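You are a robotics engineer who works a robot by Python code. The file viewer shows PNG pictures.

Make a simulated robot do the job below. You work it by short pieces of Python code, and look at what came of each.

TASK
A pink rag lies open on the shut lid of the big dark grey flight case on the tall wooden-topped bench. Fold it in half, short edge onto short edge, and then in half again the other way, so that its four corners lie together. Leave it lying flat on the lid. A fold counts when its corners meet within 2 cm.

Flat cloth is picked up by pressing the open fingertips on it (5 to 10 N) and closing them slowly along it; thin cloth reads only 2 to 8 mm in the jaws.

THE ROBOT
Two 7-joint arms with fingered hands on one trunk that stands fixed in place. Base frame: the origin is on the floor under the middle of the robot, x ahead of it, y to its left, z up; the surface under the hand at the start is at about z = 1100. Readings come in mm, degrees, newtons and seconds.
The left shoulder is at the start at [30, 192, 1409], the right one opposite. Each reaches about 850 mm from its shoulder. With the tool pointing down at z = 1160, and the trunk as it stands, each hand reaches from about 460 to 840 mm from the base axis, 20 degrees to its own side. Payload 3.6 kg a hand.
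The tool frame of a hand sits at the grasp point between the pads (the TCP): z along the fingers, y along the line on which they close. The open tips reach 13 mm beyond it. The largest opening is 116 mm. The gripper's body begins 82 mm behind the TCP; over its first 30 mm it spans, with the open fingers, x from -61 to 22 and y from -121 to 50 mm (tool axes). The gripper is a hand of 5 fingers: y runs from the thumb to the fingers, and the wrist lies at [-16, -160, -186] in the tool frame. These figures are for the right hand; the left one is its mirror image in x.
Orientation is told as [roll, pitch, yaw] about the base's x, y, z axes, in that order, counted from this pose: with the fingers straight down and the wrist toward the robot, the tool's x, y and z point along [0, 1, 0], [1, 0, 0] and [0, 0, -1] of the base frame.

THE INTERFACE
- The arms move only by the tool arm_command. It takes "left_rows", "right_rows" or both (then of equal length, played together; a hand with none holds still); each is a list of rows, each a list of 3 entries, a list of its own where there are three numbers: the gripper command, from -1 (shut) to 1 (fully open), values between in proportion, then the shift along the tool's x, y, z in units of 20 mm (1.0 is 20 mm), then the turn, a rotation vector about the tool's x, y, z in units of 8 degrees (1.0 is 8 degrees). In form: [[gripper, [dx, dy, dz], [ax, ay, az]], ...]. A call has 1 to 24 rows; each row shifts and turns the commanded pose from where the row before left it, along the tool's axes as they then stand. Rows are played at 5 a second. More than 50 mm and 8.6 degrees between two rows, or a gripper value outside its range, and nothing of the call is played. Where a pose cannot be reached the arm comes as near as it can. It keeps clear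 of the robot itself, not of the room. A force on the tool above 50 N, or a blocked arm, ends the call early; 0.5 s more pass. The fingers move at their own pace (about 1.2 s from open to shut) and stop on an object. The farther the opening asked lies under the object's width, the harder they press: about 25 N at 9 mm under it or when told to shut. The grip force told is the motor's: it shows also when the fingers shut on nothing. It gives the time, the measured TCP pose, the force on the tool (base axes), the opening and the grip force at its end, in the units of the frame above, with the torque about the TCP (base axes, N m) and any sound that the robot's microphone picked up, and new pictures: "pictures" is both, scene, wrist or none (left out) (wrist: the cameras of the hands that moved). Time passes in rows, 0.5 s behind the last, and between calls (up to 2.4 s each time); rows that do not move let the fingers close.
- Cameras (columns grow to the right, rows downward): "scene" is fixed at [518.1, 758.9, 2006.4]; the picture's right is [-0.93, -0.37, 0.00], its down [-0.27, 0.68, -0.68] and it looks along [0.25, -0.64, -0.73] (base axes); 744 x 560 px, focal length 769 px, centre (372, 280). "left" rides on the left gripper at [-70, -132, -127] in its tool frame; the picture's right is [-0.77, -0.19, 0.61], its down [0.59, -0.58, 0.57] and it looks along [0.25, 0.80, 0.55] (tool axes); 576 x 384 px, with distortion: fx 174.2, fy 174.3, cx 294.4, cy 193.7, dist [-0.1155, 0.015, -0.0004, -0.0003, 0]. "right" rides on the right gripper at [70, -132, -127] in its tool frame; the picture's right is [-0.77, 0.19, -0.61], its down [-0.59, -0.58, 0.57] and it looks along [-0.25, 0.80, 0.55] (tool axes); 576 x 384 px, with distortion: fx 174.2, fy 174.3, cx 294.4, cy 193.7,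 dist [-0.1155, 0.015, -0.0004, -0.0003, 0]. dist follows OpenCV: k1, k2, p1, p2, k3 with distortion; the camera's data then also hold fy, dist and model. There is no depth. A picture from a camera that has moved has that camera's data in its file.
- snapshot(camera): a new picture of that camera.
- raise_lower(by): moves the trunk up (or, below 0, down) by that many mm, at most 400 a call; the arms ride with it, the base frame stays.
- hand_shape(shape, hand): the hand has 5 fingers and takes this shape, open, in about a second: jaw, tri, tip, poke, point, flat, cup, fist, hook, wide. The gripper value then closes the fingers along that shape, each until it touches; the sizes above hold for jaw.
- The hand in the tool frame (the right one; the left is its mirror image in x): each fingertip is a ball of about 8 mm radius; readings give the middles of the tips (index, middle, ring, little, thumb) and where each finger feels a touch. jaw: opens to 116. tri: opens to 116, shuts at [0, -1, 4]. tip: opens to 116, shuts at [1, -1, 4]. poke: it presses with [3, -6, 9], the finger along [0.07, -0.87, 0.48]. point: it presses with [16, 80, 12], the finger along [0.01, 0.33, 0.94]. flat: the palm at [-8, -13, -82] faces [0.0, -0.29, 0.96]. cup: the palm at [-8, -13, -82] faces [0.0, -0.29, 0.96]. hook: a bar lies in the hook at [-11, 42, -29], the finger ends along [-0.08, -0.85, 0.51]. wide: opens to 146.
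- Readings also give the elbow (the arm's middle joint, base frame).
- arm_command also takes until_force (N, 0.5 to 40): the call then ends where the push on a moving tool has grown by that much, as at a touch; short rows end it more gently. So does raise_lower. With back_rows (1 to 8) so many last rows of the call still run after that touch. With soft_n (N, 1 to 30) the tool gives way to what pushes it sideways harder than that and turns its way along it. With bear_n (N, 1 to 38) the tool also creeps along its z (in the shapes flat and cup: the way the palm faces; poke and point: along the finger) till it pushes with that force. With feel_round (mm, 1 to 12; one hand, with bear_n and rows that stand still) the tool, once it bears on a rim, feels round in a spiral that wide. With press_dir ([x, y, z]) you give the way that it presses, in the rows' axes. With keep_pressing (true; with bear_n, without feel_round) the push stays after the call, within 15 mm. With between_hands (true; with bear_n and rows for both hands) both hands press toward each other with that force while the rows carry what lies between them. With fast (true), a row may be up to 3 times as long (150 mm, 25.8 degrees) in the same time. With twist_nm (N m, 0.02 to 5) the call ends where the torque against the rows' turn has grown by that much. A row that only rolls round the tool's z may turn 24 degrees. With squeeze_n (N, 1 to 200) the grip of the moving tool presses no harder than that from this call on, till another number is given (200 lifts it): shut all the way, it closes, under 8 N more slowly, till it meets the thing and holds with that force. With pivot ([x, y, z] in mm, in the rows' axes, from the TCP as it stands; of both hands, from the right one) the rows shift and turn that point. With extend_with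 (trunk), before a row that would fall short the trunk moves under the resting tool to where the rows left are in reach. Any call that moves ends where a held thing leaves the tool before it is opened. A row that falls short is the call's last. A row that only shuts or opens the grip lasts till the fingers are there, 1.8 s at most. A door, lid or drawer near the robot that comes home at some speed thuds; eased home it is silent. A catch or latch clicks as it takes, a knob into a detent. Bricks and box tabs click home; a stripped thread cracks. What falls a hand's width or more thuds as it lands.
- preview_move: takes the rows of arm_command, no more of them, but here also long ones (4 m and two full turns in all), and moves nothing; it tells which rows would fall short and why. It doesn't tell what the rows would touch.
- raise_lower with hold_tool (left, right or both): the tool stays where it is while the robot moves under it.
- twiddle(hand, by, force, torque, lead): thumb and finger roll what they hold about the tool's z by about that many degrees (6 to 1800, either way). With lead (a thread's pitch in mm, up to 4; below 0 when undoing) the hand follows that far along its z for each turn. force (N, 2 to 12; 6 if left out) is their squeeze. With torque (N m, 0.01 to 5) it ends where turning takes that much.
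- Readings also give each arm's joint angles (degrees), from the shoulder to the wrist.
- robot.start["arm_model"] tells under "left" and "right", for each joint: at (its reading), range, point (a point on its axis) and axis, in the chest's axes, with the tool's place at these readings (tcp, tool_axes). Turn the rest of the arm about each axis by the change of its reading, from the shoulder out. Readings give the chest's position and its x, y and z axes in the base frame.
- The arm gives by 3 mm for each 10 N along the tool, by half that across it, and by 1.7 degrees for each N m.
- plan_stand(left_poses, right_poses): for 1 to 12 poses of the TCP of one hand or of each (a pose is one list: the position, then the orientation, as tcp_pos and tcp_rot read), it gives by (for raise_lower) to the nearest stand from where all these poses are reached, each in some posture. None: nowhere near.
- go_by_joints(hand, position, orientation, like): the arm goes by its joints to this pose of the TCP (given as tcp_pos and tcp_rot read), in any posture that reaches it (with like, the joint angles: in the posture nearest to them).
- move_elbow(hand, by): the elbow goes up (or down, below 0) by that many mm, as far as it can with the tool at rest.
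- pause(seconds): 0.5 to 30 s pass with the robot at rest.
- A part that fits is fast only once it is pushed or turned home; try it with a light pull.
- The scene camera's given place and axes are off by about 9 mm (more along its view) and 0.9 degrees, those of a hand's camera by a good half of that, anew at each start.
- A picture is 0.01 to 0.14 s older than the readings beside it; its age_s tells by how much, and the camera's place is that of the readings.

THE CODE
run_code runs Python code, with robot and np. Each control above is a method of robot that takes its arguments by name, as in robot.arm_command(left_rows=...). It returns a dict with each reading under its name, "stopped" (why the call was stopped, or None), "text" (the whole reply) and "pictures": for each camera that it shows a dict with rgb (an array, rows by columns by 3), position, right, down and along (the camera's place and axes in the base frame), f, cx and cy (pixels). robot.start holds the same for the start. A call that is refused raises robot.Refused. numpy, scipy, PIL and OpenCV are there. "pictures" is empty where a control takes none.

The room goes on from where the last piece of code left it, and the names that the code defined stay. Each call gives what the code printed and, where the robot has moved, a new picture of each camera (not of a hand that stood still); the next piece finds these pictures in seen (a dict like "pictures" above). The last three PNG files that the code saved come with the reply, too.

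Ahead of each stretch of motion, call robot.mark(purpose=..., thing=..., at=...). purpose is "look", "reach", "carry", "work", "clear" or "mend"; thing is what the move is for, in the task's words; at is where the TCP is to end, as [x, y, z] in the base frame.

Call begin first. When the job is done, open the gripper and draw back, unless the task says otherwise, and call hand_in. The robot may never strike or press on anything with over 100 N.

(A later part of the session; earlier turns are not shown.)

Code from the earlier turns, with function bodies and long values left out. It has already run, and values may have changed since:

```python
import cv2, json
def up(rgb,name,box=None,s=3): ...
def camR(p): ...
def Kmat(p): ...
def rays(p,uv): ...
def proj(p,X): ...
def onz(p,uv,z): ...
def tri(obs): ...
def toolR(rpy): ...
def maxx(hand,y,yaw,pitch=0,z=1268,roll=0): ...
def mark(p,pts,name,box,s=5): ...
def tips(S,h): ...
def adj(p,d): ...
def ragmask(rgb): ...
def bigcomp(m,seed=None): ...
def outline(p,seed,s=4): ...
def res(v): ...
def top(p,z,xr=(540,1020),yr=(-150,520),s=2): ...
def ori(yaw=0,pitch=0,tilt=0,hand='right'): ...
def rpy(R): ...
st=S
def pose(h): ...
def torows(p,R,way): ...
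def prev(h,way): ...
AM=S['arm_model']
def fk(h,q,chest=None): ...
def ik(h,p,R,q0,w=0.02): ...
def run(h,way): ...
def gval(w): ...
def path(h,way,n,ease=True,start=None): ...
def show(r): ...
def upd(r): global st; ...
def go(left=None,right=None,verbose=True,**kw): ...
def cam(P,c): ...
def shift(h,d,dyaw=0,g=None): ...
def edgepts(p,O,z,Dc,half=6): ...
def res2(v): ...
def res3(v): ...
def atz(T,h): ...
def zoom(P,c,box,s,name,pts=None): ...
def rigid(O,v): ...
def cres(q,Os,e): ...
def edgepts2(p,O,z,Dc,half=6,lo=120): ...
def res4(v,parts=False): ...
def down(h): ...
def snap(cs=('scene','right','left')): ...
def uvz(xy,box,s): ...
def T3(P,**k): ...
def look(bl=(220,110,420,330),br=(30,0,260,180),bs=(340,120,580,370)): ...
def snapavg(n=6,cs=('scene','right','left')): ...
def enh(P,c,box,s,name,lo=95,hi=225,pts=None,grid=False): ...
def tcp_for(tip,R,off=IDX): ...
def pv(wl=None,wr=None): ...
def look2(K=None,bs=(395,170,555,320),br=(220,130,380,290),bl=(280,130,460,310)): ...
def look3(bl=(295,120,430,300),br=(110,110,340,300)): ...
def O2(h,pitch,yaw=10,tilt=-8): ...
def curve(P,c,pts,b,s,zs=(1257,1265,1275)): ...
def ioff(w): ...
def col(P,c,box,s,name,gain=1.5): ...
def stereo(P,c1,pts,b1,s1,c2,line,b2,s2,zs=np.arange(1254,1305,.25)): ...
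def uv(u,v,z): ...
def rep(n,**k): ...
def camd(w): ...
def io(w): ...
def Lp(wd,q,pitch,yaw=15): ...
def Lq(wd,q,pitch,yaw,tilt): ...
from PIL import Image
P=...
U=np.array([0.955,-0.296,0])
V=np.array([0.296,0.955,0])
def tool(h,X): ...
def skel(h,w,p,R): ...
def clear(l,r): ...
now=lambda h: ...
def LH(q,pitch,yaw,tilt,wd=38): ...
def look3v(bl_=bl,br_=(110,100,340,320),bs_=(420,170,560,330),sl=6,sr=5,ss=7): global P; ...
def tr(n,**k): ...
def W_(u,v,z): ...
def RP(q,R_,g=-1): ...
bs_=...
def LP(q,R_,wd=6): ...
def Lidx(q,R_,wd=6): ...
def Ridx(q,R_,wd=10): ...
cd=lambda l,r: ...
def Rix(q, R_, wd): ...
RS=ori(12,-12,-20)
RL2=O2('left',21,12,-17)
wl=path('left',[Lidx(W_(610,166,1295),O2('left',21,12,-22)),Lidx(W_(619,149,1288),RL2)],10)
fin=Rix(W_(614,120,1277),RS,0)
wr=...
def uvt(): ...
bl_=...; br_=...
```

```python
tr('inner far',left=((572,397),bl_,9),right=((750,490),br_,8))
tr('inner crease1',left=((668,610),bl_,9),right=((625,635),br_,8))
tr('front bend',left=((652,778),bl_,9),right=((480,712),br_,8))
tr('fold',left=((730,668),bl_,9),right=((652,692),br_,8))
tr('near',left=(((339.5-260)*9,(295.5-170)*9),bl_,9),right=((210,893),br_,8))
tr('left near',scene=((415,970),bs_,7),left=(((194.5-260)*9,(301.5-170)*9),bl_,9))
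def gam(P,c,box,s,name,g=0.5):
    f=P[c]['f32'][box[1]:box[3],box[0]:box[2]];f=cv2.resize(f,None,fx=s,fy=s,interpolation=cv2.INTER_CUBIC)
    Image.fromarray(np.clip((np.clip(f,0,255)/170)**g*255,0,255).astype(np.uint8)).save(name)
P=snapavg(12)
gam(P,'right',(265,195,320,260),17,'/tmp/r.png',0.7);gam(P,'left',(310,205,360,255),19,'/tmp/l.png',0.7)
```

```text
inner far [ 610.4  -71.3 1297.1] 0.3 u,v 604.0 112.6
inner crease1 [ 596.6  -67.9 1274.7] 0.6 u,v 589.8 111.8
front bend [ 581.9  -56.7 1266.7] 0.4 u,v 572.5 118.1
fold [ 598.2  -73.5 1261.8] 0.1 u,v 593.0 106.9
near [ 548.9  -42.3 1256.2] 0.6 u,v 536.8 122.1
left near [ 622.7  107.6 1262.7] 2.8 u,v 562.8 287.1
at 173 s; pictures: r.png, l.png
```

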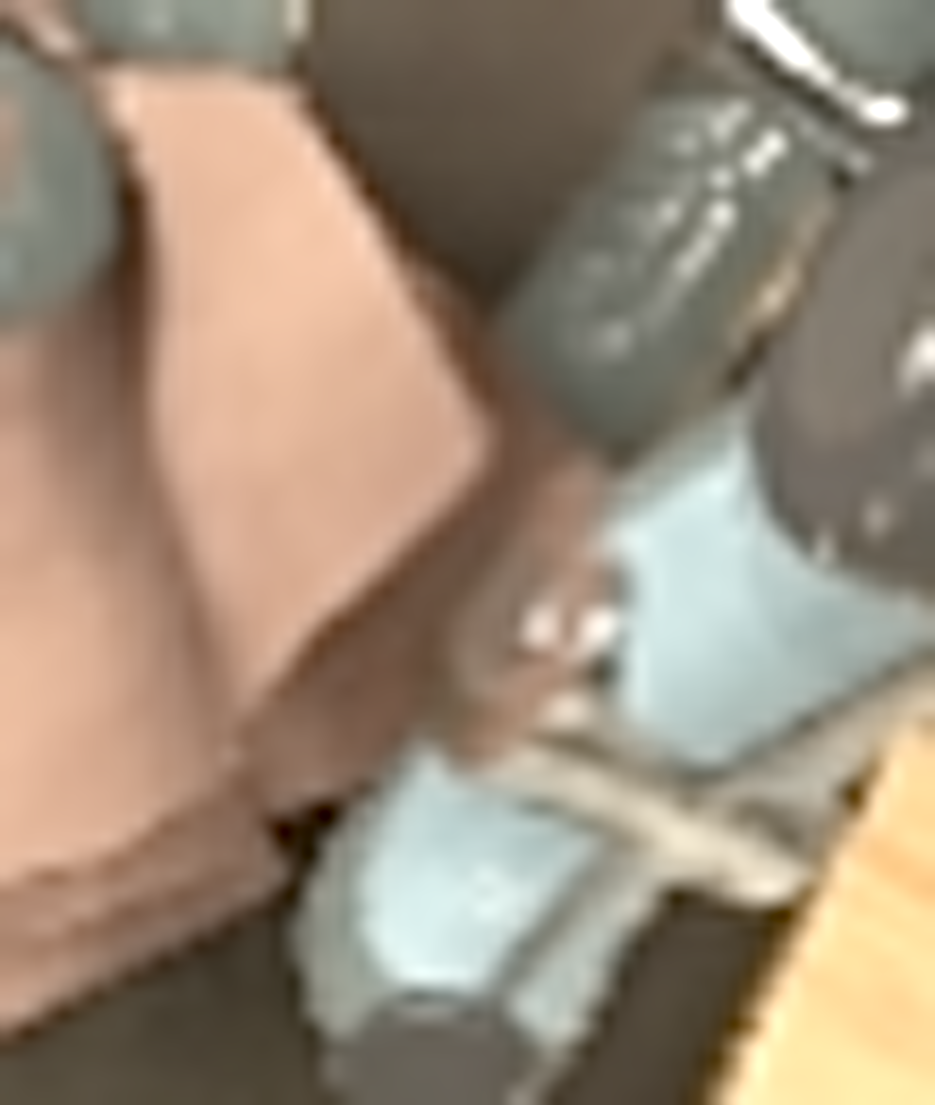

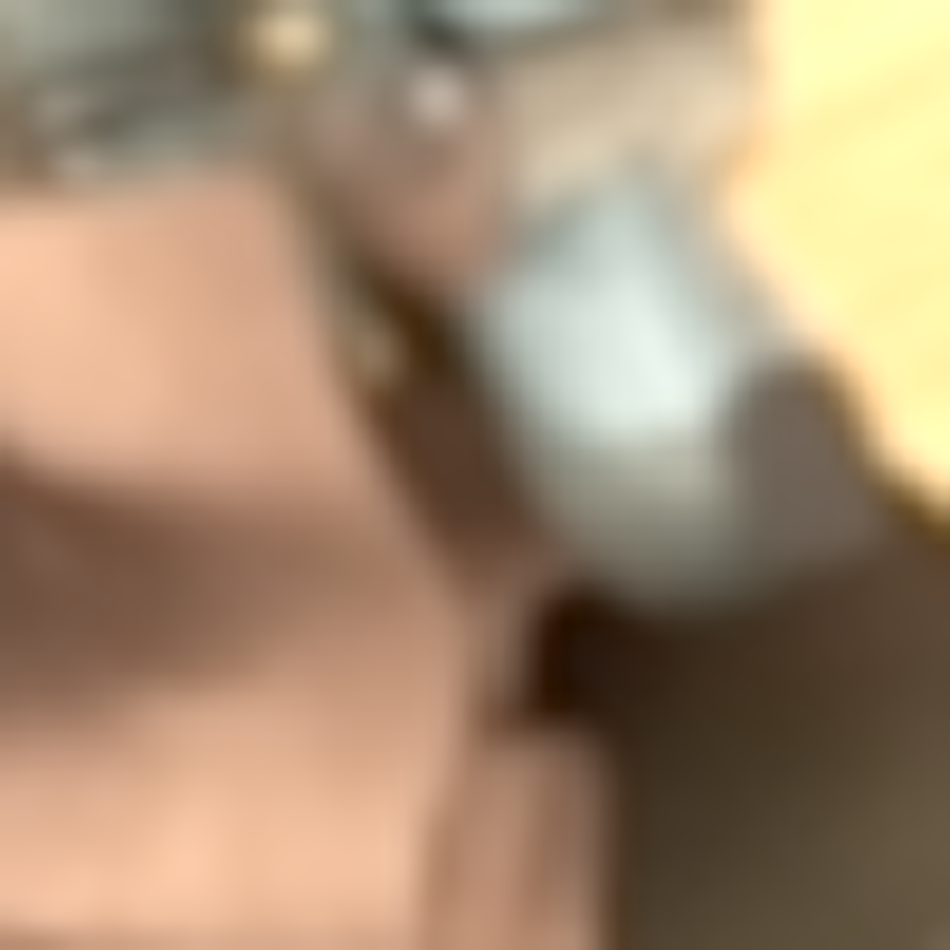

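```python
curve(P,'right',[(410,255),(510,380),(610,460),(270,810),(400,760)],(265,195,320,260),17,zs=(1264,1269,1274))
wl=path('left',[Lidx(W_(614,163,1298),O2('left',21,12,-20)),Lidx(W_(618,172,1326),O2('left',21,12,-22))],6)
print([clear(a,now('right')) for a in wl],[cd(a,now('right')) for a in wl])
if pv(wl):
    robot.mark(purpose='mend',thing='pink rag, inner layer lifted off the outer corner',at=wl[-1][1].round().tolist())
    go(left=wl,verbose=False)
    bl_=(280,200,390,310);br_=(220,170,340,290)
    look3v(bl_,br_,bs_,9,9);uvt()
```

```text
right (410, 255) [array([ 641.6,  -58.8, 1264. ]), array([ 638.1,  -59.3, 1269. ]), array([ 634.6,  -59.8, 1274. ])]
right (510, 380) [array([ 636.9,  -69.4, 1264. ]), array([ 633.6,  -69.6, 1269. ]), array([ 630.2,  -69.8, 1274. ])]
right (610, 460) [array([ 635.6,  -78.1, 1264. ]), array([ 632.2,  -78.1, 1269. ]), array([ 628.9,  -78. , 1274. ])]
right (270, 810) [array([ 600.4,  -71. , 1264. ]), array([ 598.1,  -71.1, 1269. ]), array([ 595.9,  -71.3, 1274. ])]
right (400, 760) [array([ 608. ,  -76.3, 1264. ]), array([ 605.5,  -76.3, 1269. ]), array([ 603. ,  -76.2, 1274. ])]
[(29, 1, 1), (36, 1, 1), (41, 1, 2), (44, 1, 2), (47, 1, 2), (48, 1, 2)] [110, 112, 112, 110, 108, 106]
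['every row is in reach']
stopped None; time_s 174.1; left_tcp_pos [638.3, -16.5, 1325.1]; left_tcp_rot [-21.8, -21.0, -12.0]; left_wrist_force [0.2, -0.5, -0.3]; left_gripper_width 6.8; left_grasp_force 3.0; right_tcp_pos [619.9, -81.8, 1274.8]; right_tcp_rot [19.9, 11.8, 11.9]; right_wrist_force [-0.9, -0.4, 0.0]; right_gripper_width 35.6; right_grasp_force 0.1; 
left [[619.2, 170.1, 1324.1], [604.3, 169.4, 1317.6]]
right [[636.2, 118.7, 1266.6], [591.5, 95.5, 1276.5]]
at 174 s; pictures: scene, left, l.png, r.png, s.png
```

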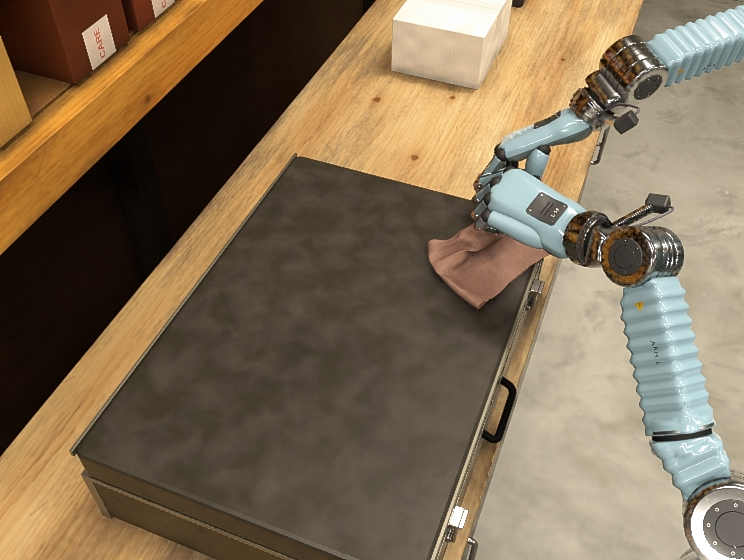

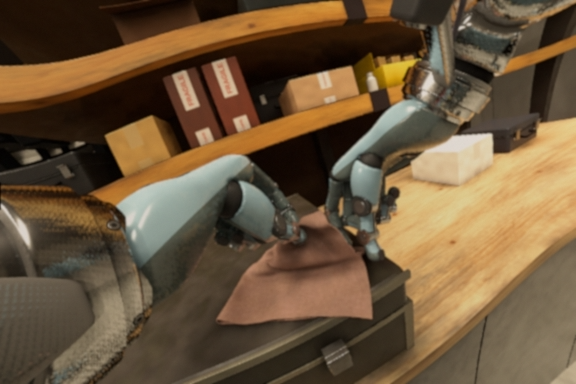

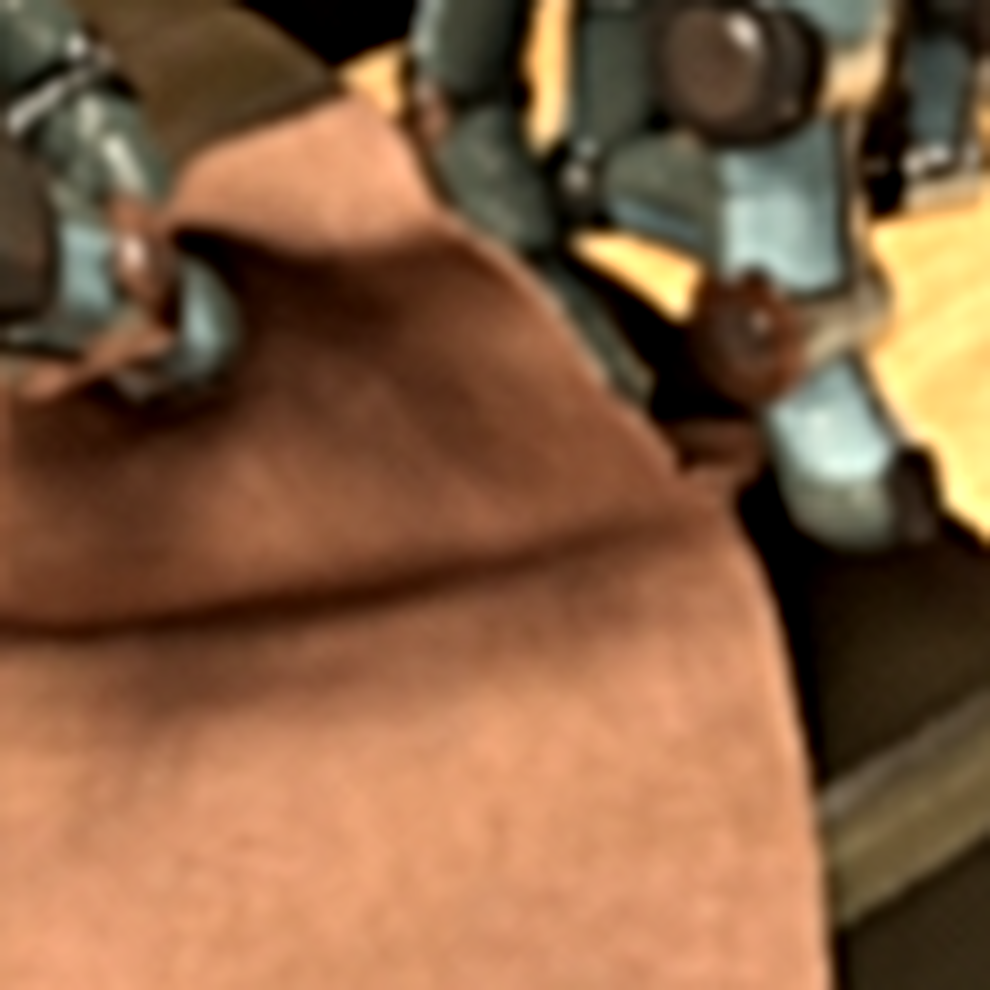

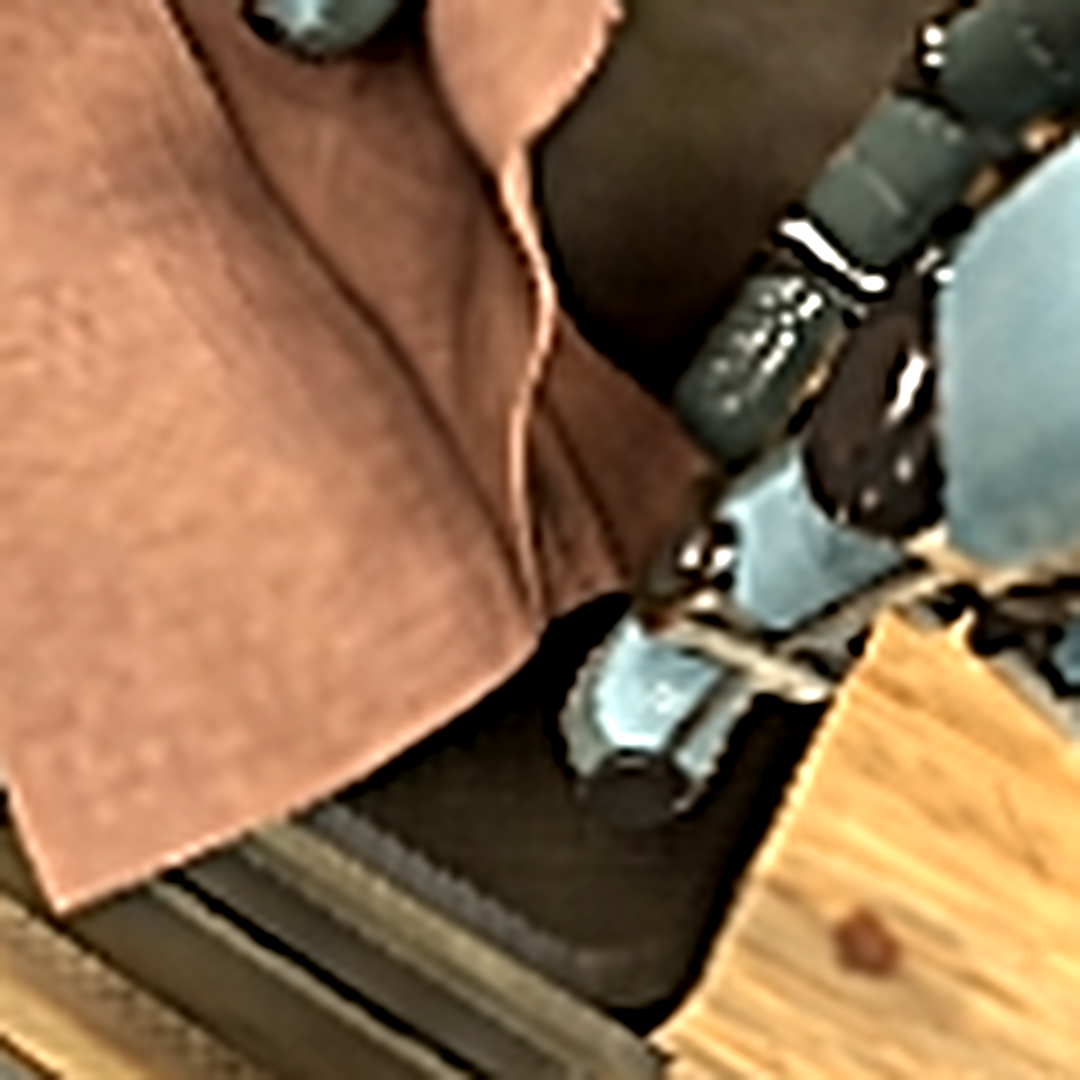

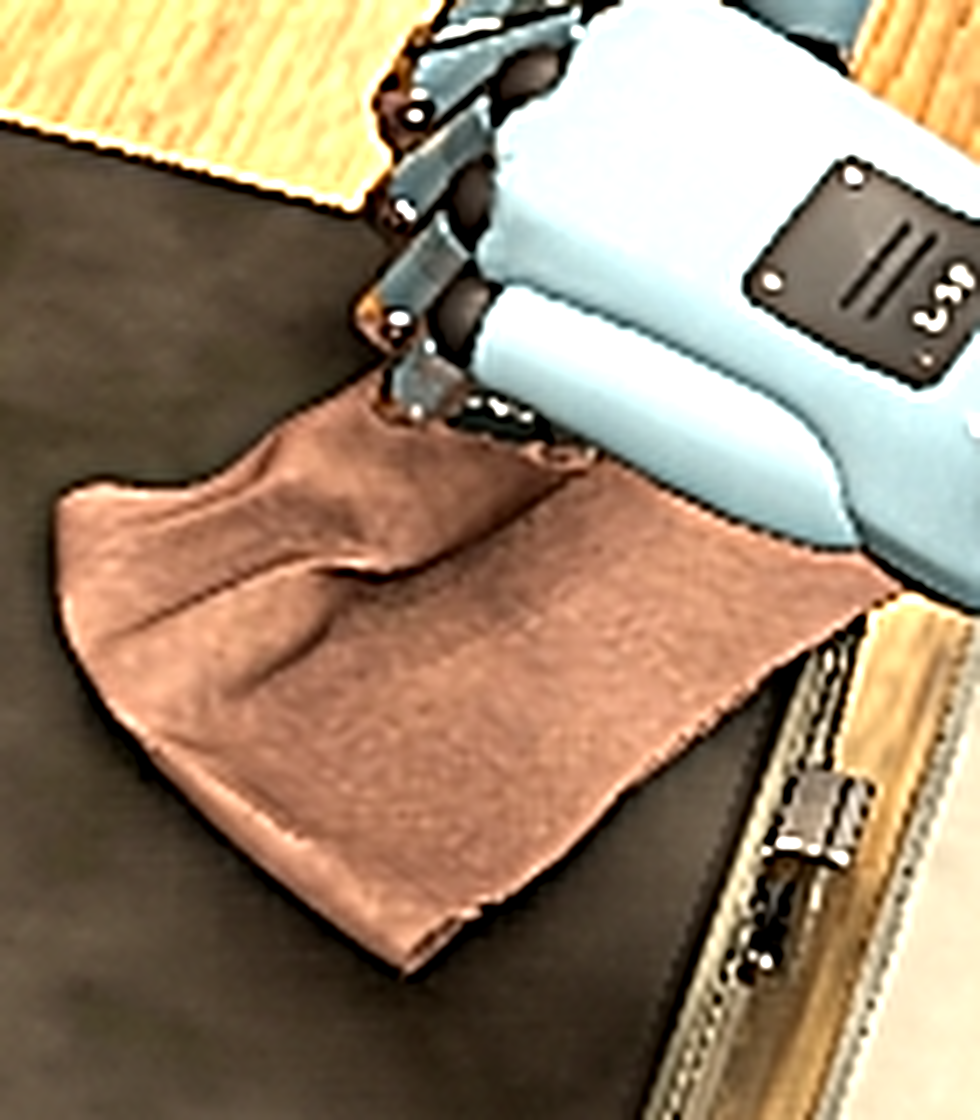

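```python
RS2=ori(12,-14,-20)
wr=[Rix(W_(636,121,1264),RS2,34),Rix(W_(632,121,1264),RS2,31),Rix(W_(627,121,1264),RS2,27),Rix(W_(622,120,1265),RS2,22),Rix(W_(620,119.5,1267),ori(12,-16,-20),19)]
if pv(wr=wr):
    robot.mark(purpose='mend',thing='pink rag, outer far corner',at=wr[-1][1].round().tolist())
    go(right=wr,verbose=False)
    bl_=(320,220,400,290);br_=(250,190,330,280)
    look3v(bl_,br_,bs_,12,12);uvt()
    gam(P,'right',br_,12,'/tmp/r.png',0.8);gam(P,'left',bl_,12,'/tmp/l.png',0.8)
```

```text
['every row is in reach']
stopped None; time_s 175.7; left_tcp_pos [638.5, -16.3, 1324.9]; left_tcp_rot [-21.7, -21.0, -12.0]; left_wrist_force [0.5, 0.5, -0.3]; left_gripper_width 6.8; left_grasp_force 3.1; right_tcp_pos [615.3, -73.9, 1274.6]; right_tcp_rot [20.3, 16.1, 12.0]; right_wrist_force [0.6, 0.2, -1.1]; right_gripper_width 10.6; right_grasp_force 2.1; 
left [[619.3, 170.4, 1323.9], [604.4, 169.7, 1317.3]]
right [[617.2, 118.9, 1268.1], [596.4, 108.5, 1276.2]]
at 176 s; pictures: scene, right, s.png, r.png, l.png
```

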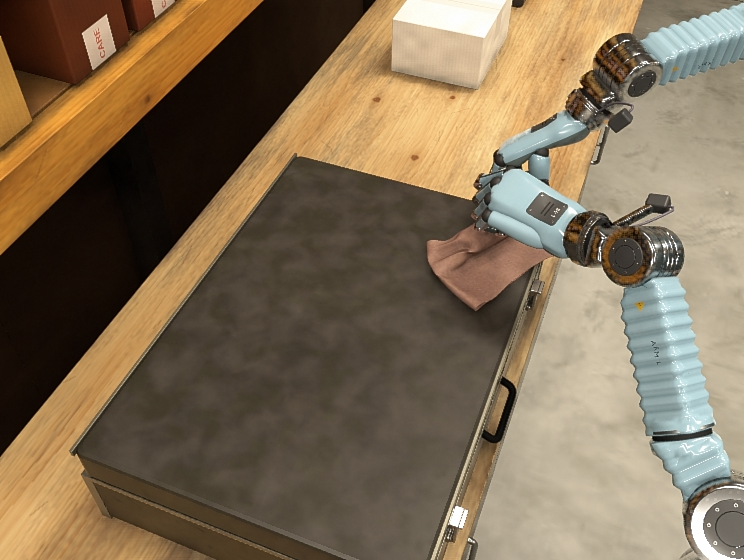

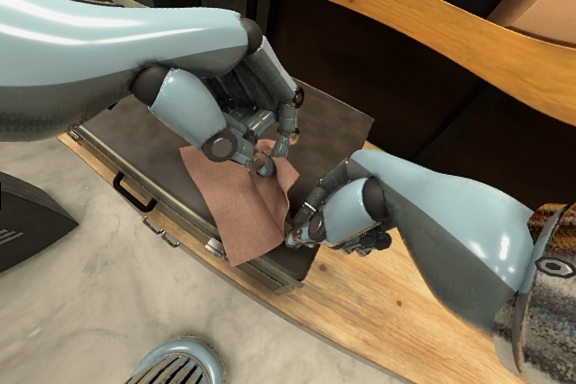

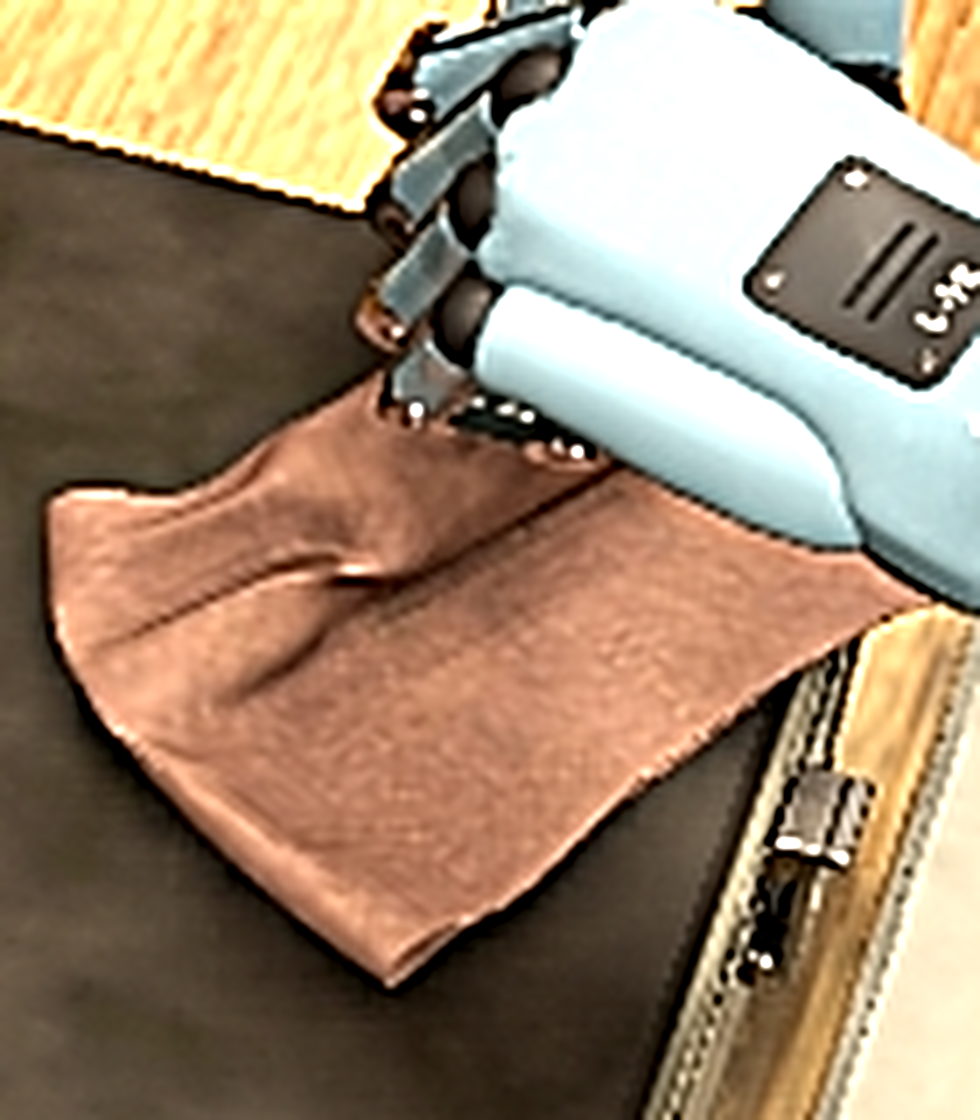

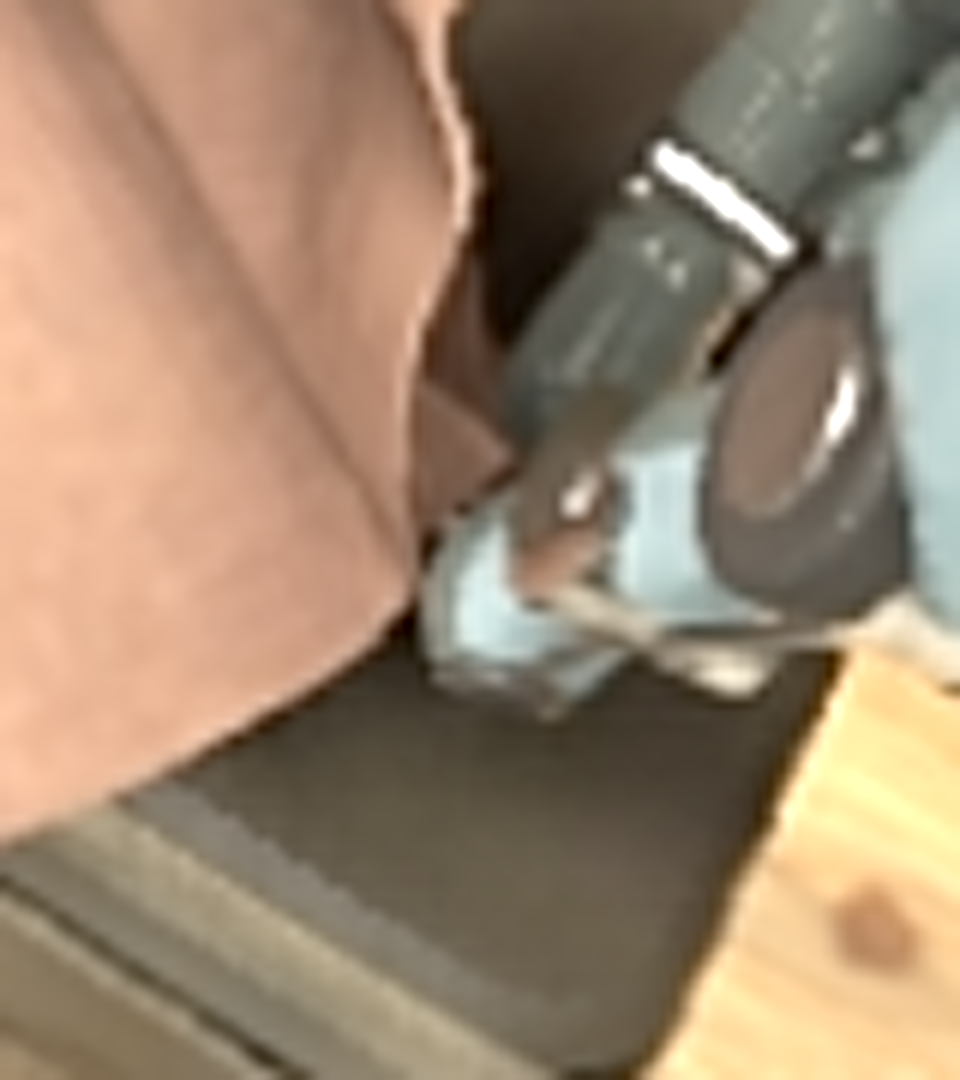

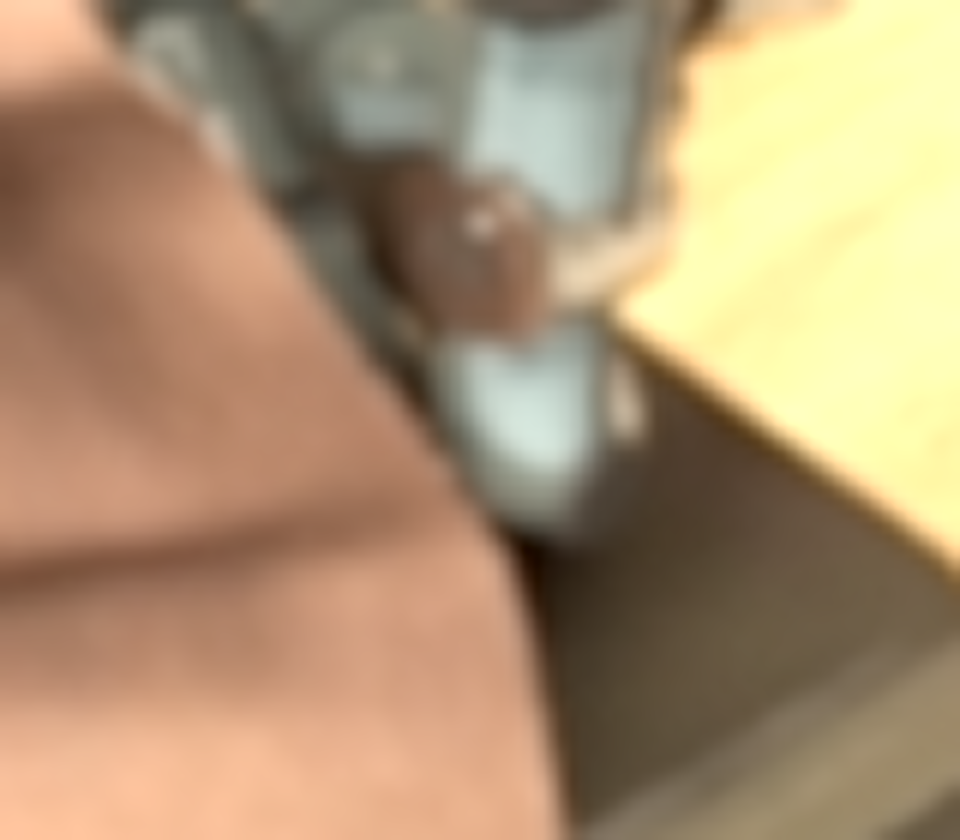

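```python
for xy in [(515,455),(420,380),(430,540),(470,255),(505,390)]:
    X=[onz(cam(P,'right'),uvz(xy,br_,12),z)[0] for z in (1260,1268,1276,1284,1292)];print(xy,[(round(x@U),round(x@V),round(x[2])) for x in X])
pts=[W_(608,98,1270),W_(608,98,1280),W_(600,100,1290),W_(607,114,1272),W_(600,125,1272),tips(st,'right')[0],tips(st,'right')[4]]
P=snapavg(12)
enh(P,'right',(270,205,320,255),20,'/tmp/r.png',lo=10,hi=170,pts=pts);enh(P,'left',(335,230,385,280),20,'/tmp/l.png',lo=10,hi=170,pts=pts)
print(st['text'])
```

```text
(515, 455) [(609, 118, 1260), (605, 117, 1268), (602, 115, 1276), (598, 114, 1284), (594, 113, 1292)]
(420, 380) [(607, 129, 1260), (604, 127, 1268), (600, 126, 1276), (596, 124, 1284), (592, 122, 1292)]
(430, 540) [(597, 117, 1260), (594, 116, 1268), (591, 114, 1276), (587, 113, 1284), (584, 112, 1292)]
(470, 255) [(621, 136, 1260), (616, 134, 1268), (612, 132, 1276), (608, 130, 1284), (603, 128, 1292)]
(505, 390) [(613, 123, 1260), (609, 122, 1268), (605, 120, 1276), (601, 119, 1284), (597, 117, 1292)]
time_s: 175.7
left_tcp_pos: [638.5, -16.3, 1324.9]
left_tcp_rot: [-21.7, -21.0, -12.0]
left_wrist_force: [0.5, 0.5, -0.3]
left_moment: [-0.01, -0.02, 0.01]
left_gripper_width: 6.8
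left_grasp_force: 3.1
left_shape: tip
left_fingertips: [[-2.3, 3.8, 3.6], [8.8, -19.2, -48.4], [26.1, -26.0, -58.0], [37.0, -27.5, -66.0], [-1.4, -12.5, 4.1]]
left_joint angles: [51.9, 31.2, -27.2, 102.7, 29.3, -59.7, 49.1]
left_elbow: [294.0, 298.8, 1270.8]
right_tcp_pos: [615.3, -73.9, 1274.6]
right_tcp_rot: [20.3, 16.1, 12.0]
right_wrist_force: [0.6, 0.2, -1.1]
right_moment: [0.02, 0.01, 0.01]
right_gripper_width: 10.6
right_grasp_force: 2.1
right_shape: tip
right_fingertips: [[1.3, 11.7, 4.1], [-10.6, -22.5, -45.5], [-24.8, -26.6, -62.0], [-38.0, -28.1, -69.5], [2.8, -12.8, 3.2]]
right_joint angles: [93.1, 57.5, -84.6, 83.6, -82.9, 49.8, -134.3]
right_elbow: [299.5, -352.2, 1497.2]
right joints allow a turn about the tool's z of: [70.0, -20.0]
trunk travel left (down, up): [-602.0, 161.0]
chest position: [3.6, 0.1, 1408.6]
chest axes: [[1.0, 0.0001, -0.0078], [-0.0001, 1.0, 0.0], [0.0078, 0.0, 1.0]]
at 176 s; pictures: r.png, l.png
```

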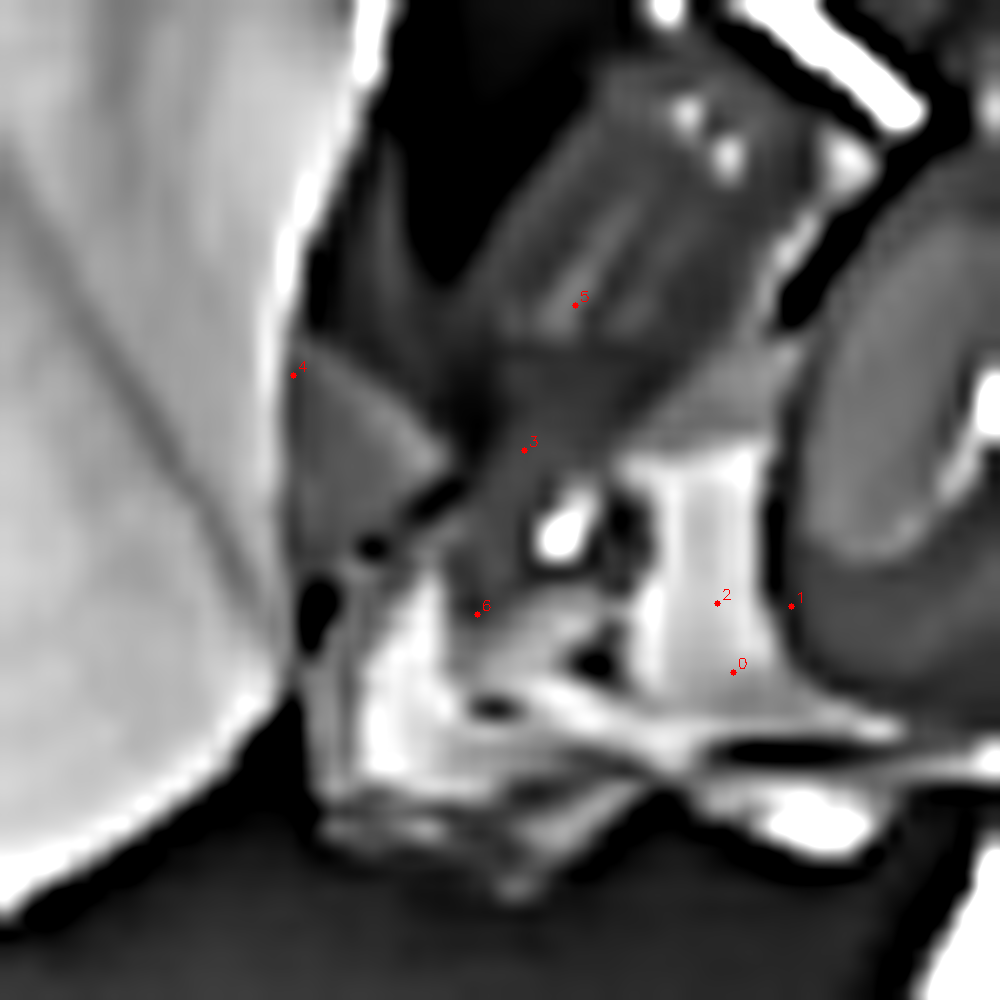

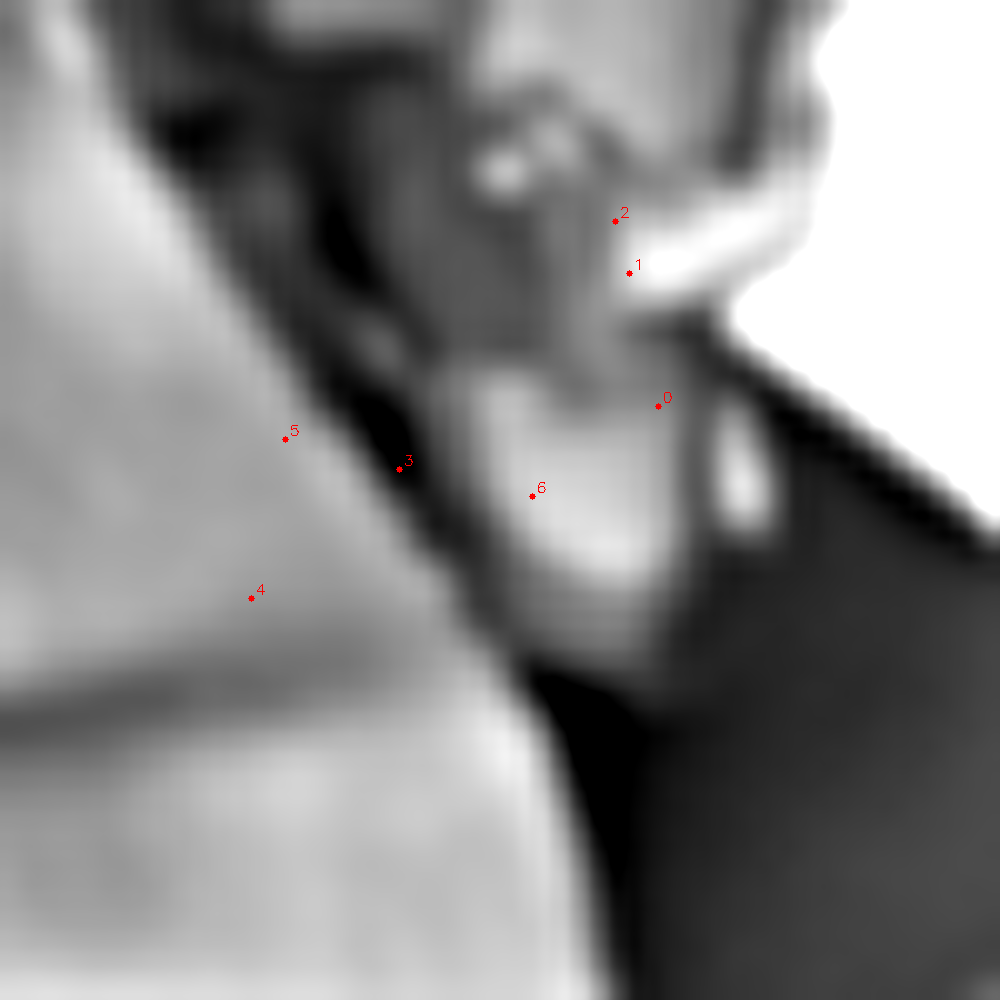

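```python
for h in ('left','right'): print(h,[j['range'] for j in AM[h]['joints']] if 'joints' in AM[h] else AM[h].keys())
for pit in (30,40,50,60):
    for h,q,yw in (('right',[590,-40,1280],20),('left',[610,110,1280],-15)):
        R_=ori(yw,pit,-10,h)
        r_=robot.plan_stand(**{h+'_poses':[list(map(float,q))+list(map(float,rpy(R_)))]});print(h,pit,r_['text'][:200].replace('\n',' | '))
```

```text
left dict_keys(['at', 'range', 'point', 'axis', 'slides', 'tcp', 'tool_axes'])
right dict_keys(['at', 'range', 'point', 'axis', 'slides', 'tcp', 'tool_axes'])
right 30 by: 0.0
left 30 by: 0.0
right 40 by: 0.0
left 40 by: 0.0
right 50 by: 0.0
left 50 by: 0.0
right 60 by: 0.0
left 60 by: 0.0
at 176 s; pictures: scene
```

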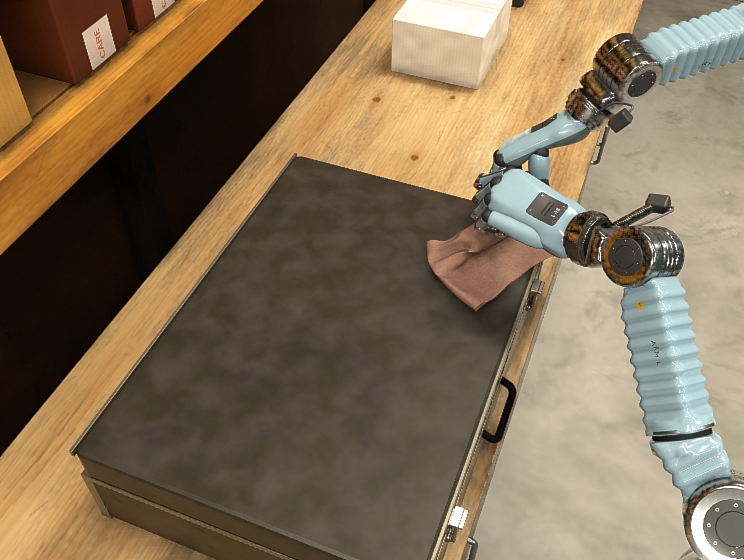

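```python
for h in ('left','right'): print(h,np.round(AM[h]['range']).tolist(),st[h+'_joint angles'])
for h,q,yw,tl in (('right',[600,-40,1282],20,-10),('right',[640,-40,1282],20,-10),('left',[620,110,1282],-15,-5),('left',[650,110,1282],-15,-5)):
    q0=np.array(st[h+'_joint angles'],float)
    for pit in (10,20,30,40,50,60):
        R_=ori(yw,pit,tl,h);q0,e=ik(h,np.array(q,float),R_,q0);print(h,q,pit,q0.round(),round(e,1),fk(h,q0)[2][3].round())
```

```text
left [[-66.0, 170.0], [-23.0, 147.0], [-147.0, 147.0], [2.0, 144.0], [-164.0, 164.0], [-115.0, 115.0], [-172.0, 172.0]] [51.9, 31.2, -27.2, 102.7, 29.3, -59.7, 49.1]
right [[-66.0, 170.0], [-23.0, 147.0], [-147.0, 147.0], [2.0, 144.0], [-164.0, 164.0], [-115.0, 115.0], [-172.0, 172.0]] [93.1, 57.5, -84.6, 83.6, -82.9, 49.8, -134.3]
right [600, -40, 1282] 10 [  79.   62.  -72.  108. -131.   43. -112.] 0.0 [ 279. -391. 1448.]
right [600, -40, 1282] 20 [  69.   63.  -65.  113. -152.   41. -104.] 0.0 [ 267. -405. 1407.]
right [600, -40, 1282] 30 [  47.   53.  -44.  115. -164.   42. -115.] 0.0 [ 243. -400. 1305.]
right [600, -40, 1282] 40 [  28.   32.  -21.  115. -164.   37. -146.] 0.0 [ 196. -333. 1184.]
right [600, -40, 1282] 50 [  21.   23.  -16.  112. -164.   24. -159.] 0.0 [ 165. -298. 1147.]
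right [600, -40, 1282] 60 [  18.   20.  -16.  106. -164.    7. -165.] 0.0 [ 149. -284. 1135.]
right [640, -40, 1282] 10 [  82.   58.  -76.   98. -126.   38. -118.] 0.0 [ 293. -371. 1452.]
right [640, -40, 1282] 20 [  71.   59.  -67.  103. -147.   36. -109.] 0.0 [ 282. -388. 1407.]
right [640, -40, 1282] 30 [  55.   54.  -51.  106. -164.   36. -110.] 0.0 [ 264. -391. 1333.]
right [640, -40, 1282] 40 [  35.   34.  -25.  105. -164.   32. -142.] 0.0 [ 224. -337. 1210.]
right [640, -40, 1282] 50 [  27.   25.  -18.  102. -164.   19. -156.] 0.0 [ 196. -301. 1167.]
right [640, -40, 1282] 60 [  25.   21.  -17.   97. -164.    3. -162.] 0.0 [ 183. -283. 1151.]
left [620, 110, 1282] 10 [ 50.  47. -26. 106.  42. -69.  36.] 0.0 [ 265.  374. 1302.]
left [620, 110, 1282] 20 [ 42.  46. -24. 111.  32. -60.  38.] 0.0 [ 240.  381. 1271.]
left [620, 110, 1282] 30 [ 34.  43. -22. 114.  21. -50.  39.] 0.0 [ 214.  378. 1236.]
left [620, 110, 1282] 40 [ 27.  38. -19. 114.  10. -38.  39.] 0.0 [ 187.  363. 1198.]
left [620, 110, 1282] 50 [ 21.  31. -16. 111.   1. -24.  37.] 0.0 [ 161.  335. 1163.]
left [620, 110, 1282] 60 [ 17.  22. -11. 106.  -5.  -8.  34.] 0.0 [ 142.  298. 1137.]
left [650, 110, 1282] 10 [ 53.  44. -27.  98.  43. -66.  32.] 0.0 [ 278.  360. 1308.]
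left [650, 110, 1282] 20 [ 45.  44. -25. 104.  33. -57.  35.] 0.0 [ 255.  368. 1276.]
left [650, 110, 1282] 30 [ 38.  41. -22. 107.  23. -47.  36.] 0.0 [ 230.  365. 1240.]
left [650, 110, 1282] 40 [ 31.  36. -19. 107.  13. -35.  36.] 0.0 [ 205.  351. 1204.]
left [650, 110, 1282] 50 [ 25.  29. -15. 104.   4. -22.  34.] 0.0 [ 182.  325. 1170.]
left [650, 110, 1282] 60 [ 21.  21. -11.  99.  -1.  -6.  30.] 0.0 [ 166.  291. 1145.]
at 176 s; pictures: none, as the robot has not moved
```

```python
def pvt(wl=None,wr=None):
    a={}
    if wl is not None:a['left_rows']=torows(*pose('left'),wl)
    if wr is not None:a['right_rows']=torows(*pose('right'),wr)
    print(robot.preview_move(**a)['text'][:900])
for pit in (35,45,55):
    print('L',pit);pvt(wl=path('left',[(0,[625,60,1330],ori(-15,25,-10,'left')),(0,[620,110,1285],ori(-15,pit,-5,'left'))],12))
    print('R',pit);pvt(wr=path('right',[(-1,[640,-80,1320],ori(20,10,-12)),(-1,[610,-80,1285],ori(20,pit,-10))],16))
print(tips(st,'left'))
```

```text
L 35
every row is in reach
left fingertips at the last pose, as now bent (base frame): [[624.0, 108.0, 1285.0], [581.0, 135.0, 1313.0], [576.0, 155.0, 1316.0], [574.0, 168.0, 1321.0], [611.0, 112.0, 1275.0]]
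R 35
every row is in reach
right fingertips at the last pose, as now bent (base frame): [[618.0, -75.0, 1287.0], [574.0, -111.0, 1310.0], [572.0, -132.0, 1315.0], [571.0, -145.0, 1319.0], [600.0, -81.0, 1274.0]]
L 45
every row is in reach
left fingertips at the last pose, as now bent (base frame): [[624.0, 108.0, 1286.0], [577.0, 137.0, 1305.0], [572.0, 156.0, 1307.0], [569.0, 169.0, 1310.0], [613.0, 112.0, 1274.0]]
R 45
every row is in reach
right fingertips at the last pose, as now bent (base frame): [[618.0, -75.0, 1289.0], [571.0, -112.0, 1302.0], [568.0, -133.0, 1305.0], [567.0, -146.0, 1308.0], [602.0, -81.0, 1272.0]]
L 55
every row is in reach
left fingertips at the last pose, as now bent (base frame): [[624.0, 108.0, 1287.0], [575.0, 137.0, 1296.0], [570.0, 157.0, 1296.0], [566.0, 170.0, 1299.0], [615.0, 111.0, 1273.0]]
R 55
every row is in reach
right fingertips at the last pose, as now bent (base frame): [[617.0, -75.0, 1291.0], [568.0, -113.0, 1294.0], [565.0, -134.0, 1295.0], [564.0, -148.0, 1297.0], [604.0, -80.0, 1271.0]]
[[ 642.1  -20.6 1323.9]
 [ 611.8   16.  1357. ]
 [ 608.8   36.7 1356.9]
 [ 608.9   50.1 1359.5]
 [ 627.7  -16.9 1317.3]]
at 176 s; pictures: scene
```

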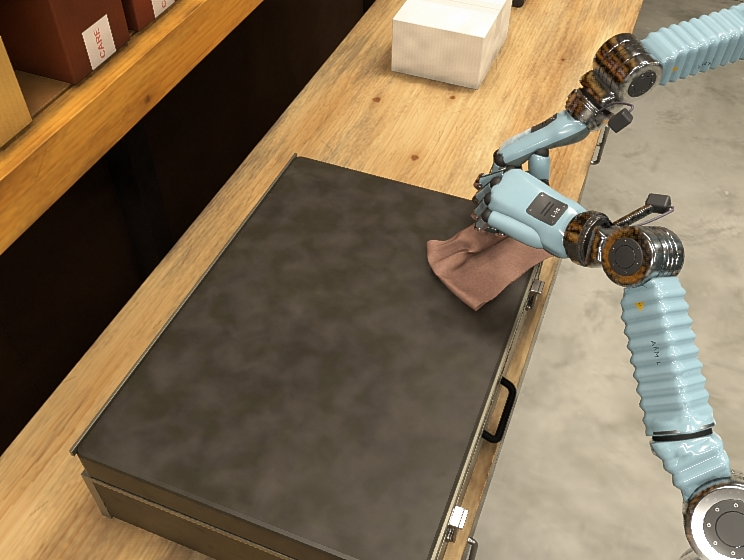

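```python
col(P,'right',(240,115,320,195),13,'/tmp/r.png',gain=1.3)
col(P,'right',(170,100,390,310),5,'/tmp/r2.png',gain=1.3)
col(P,'left',(200,170,430,350),5,'/tmp/l.png',gain=1.3)
```

```text
at 176 s; pictures: r.png, r2.png, l.png
```

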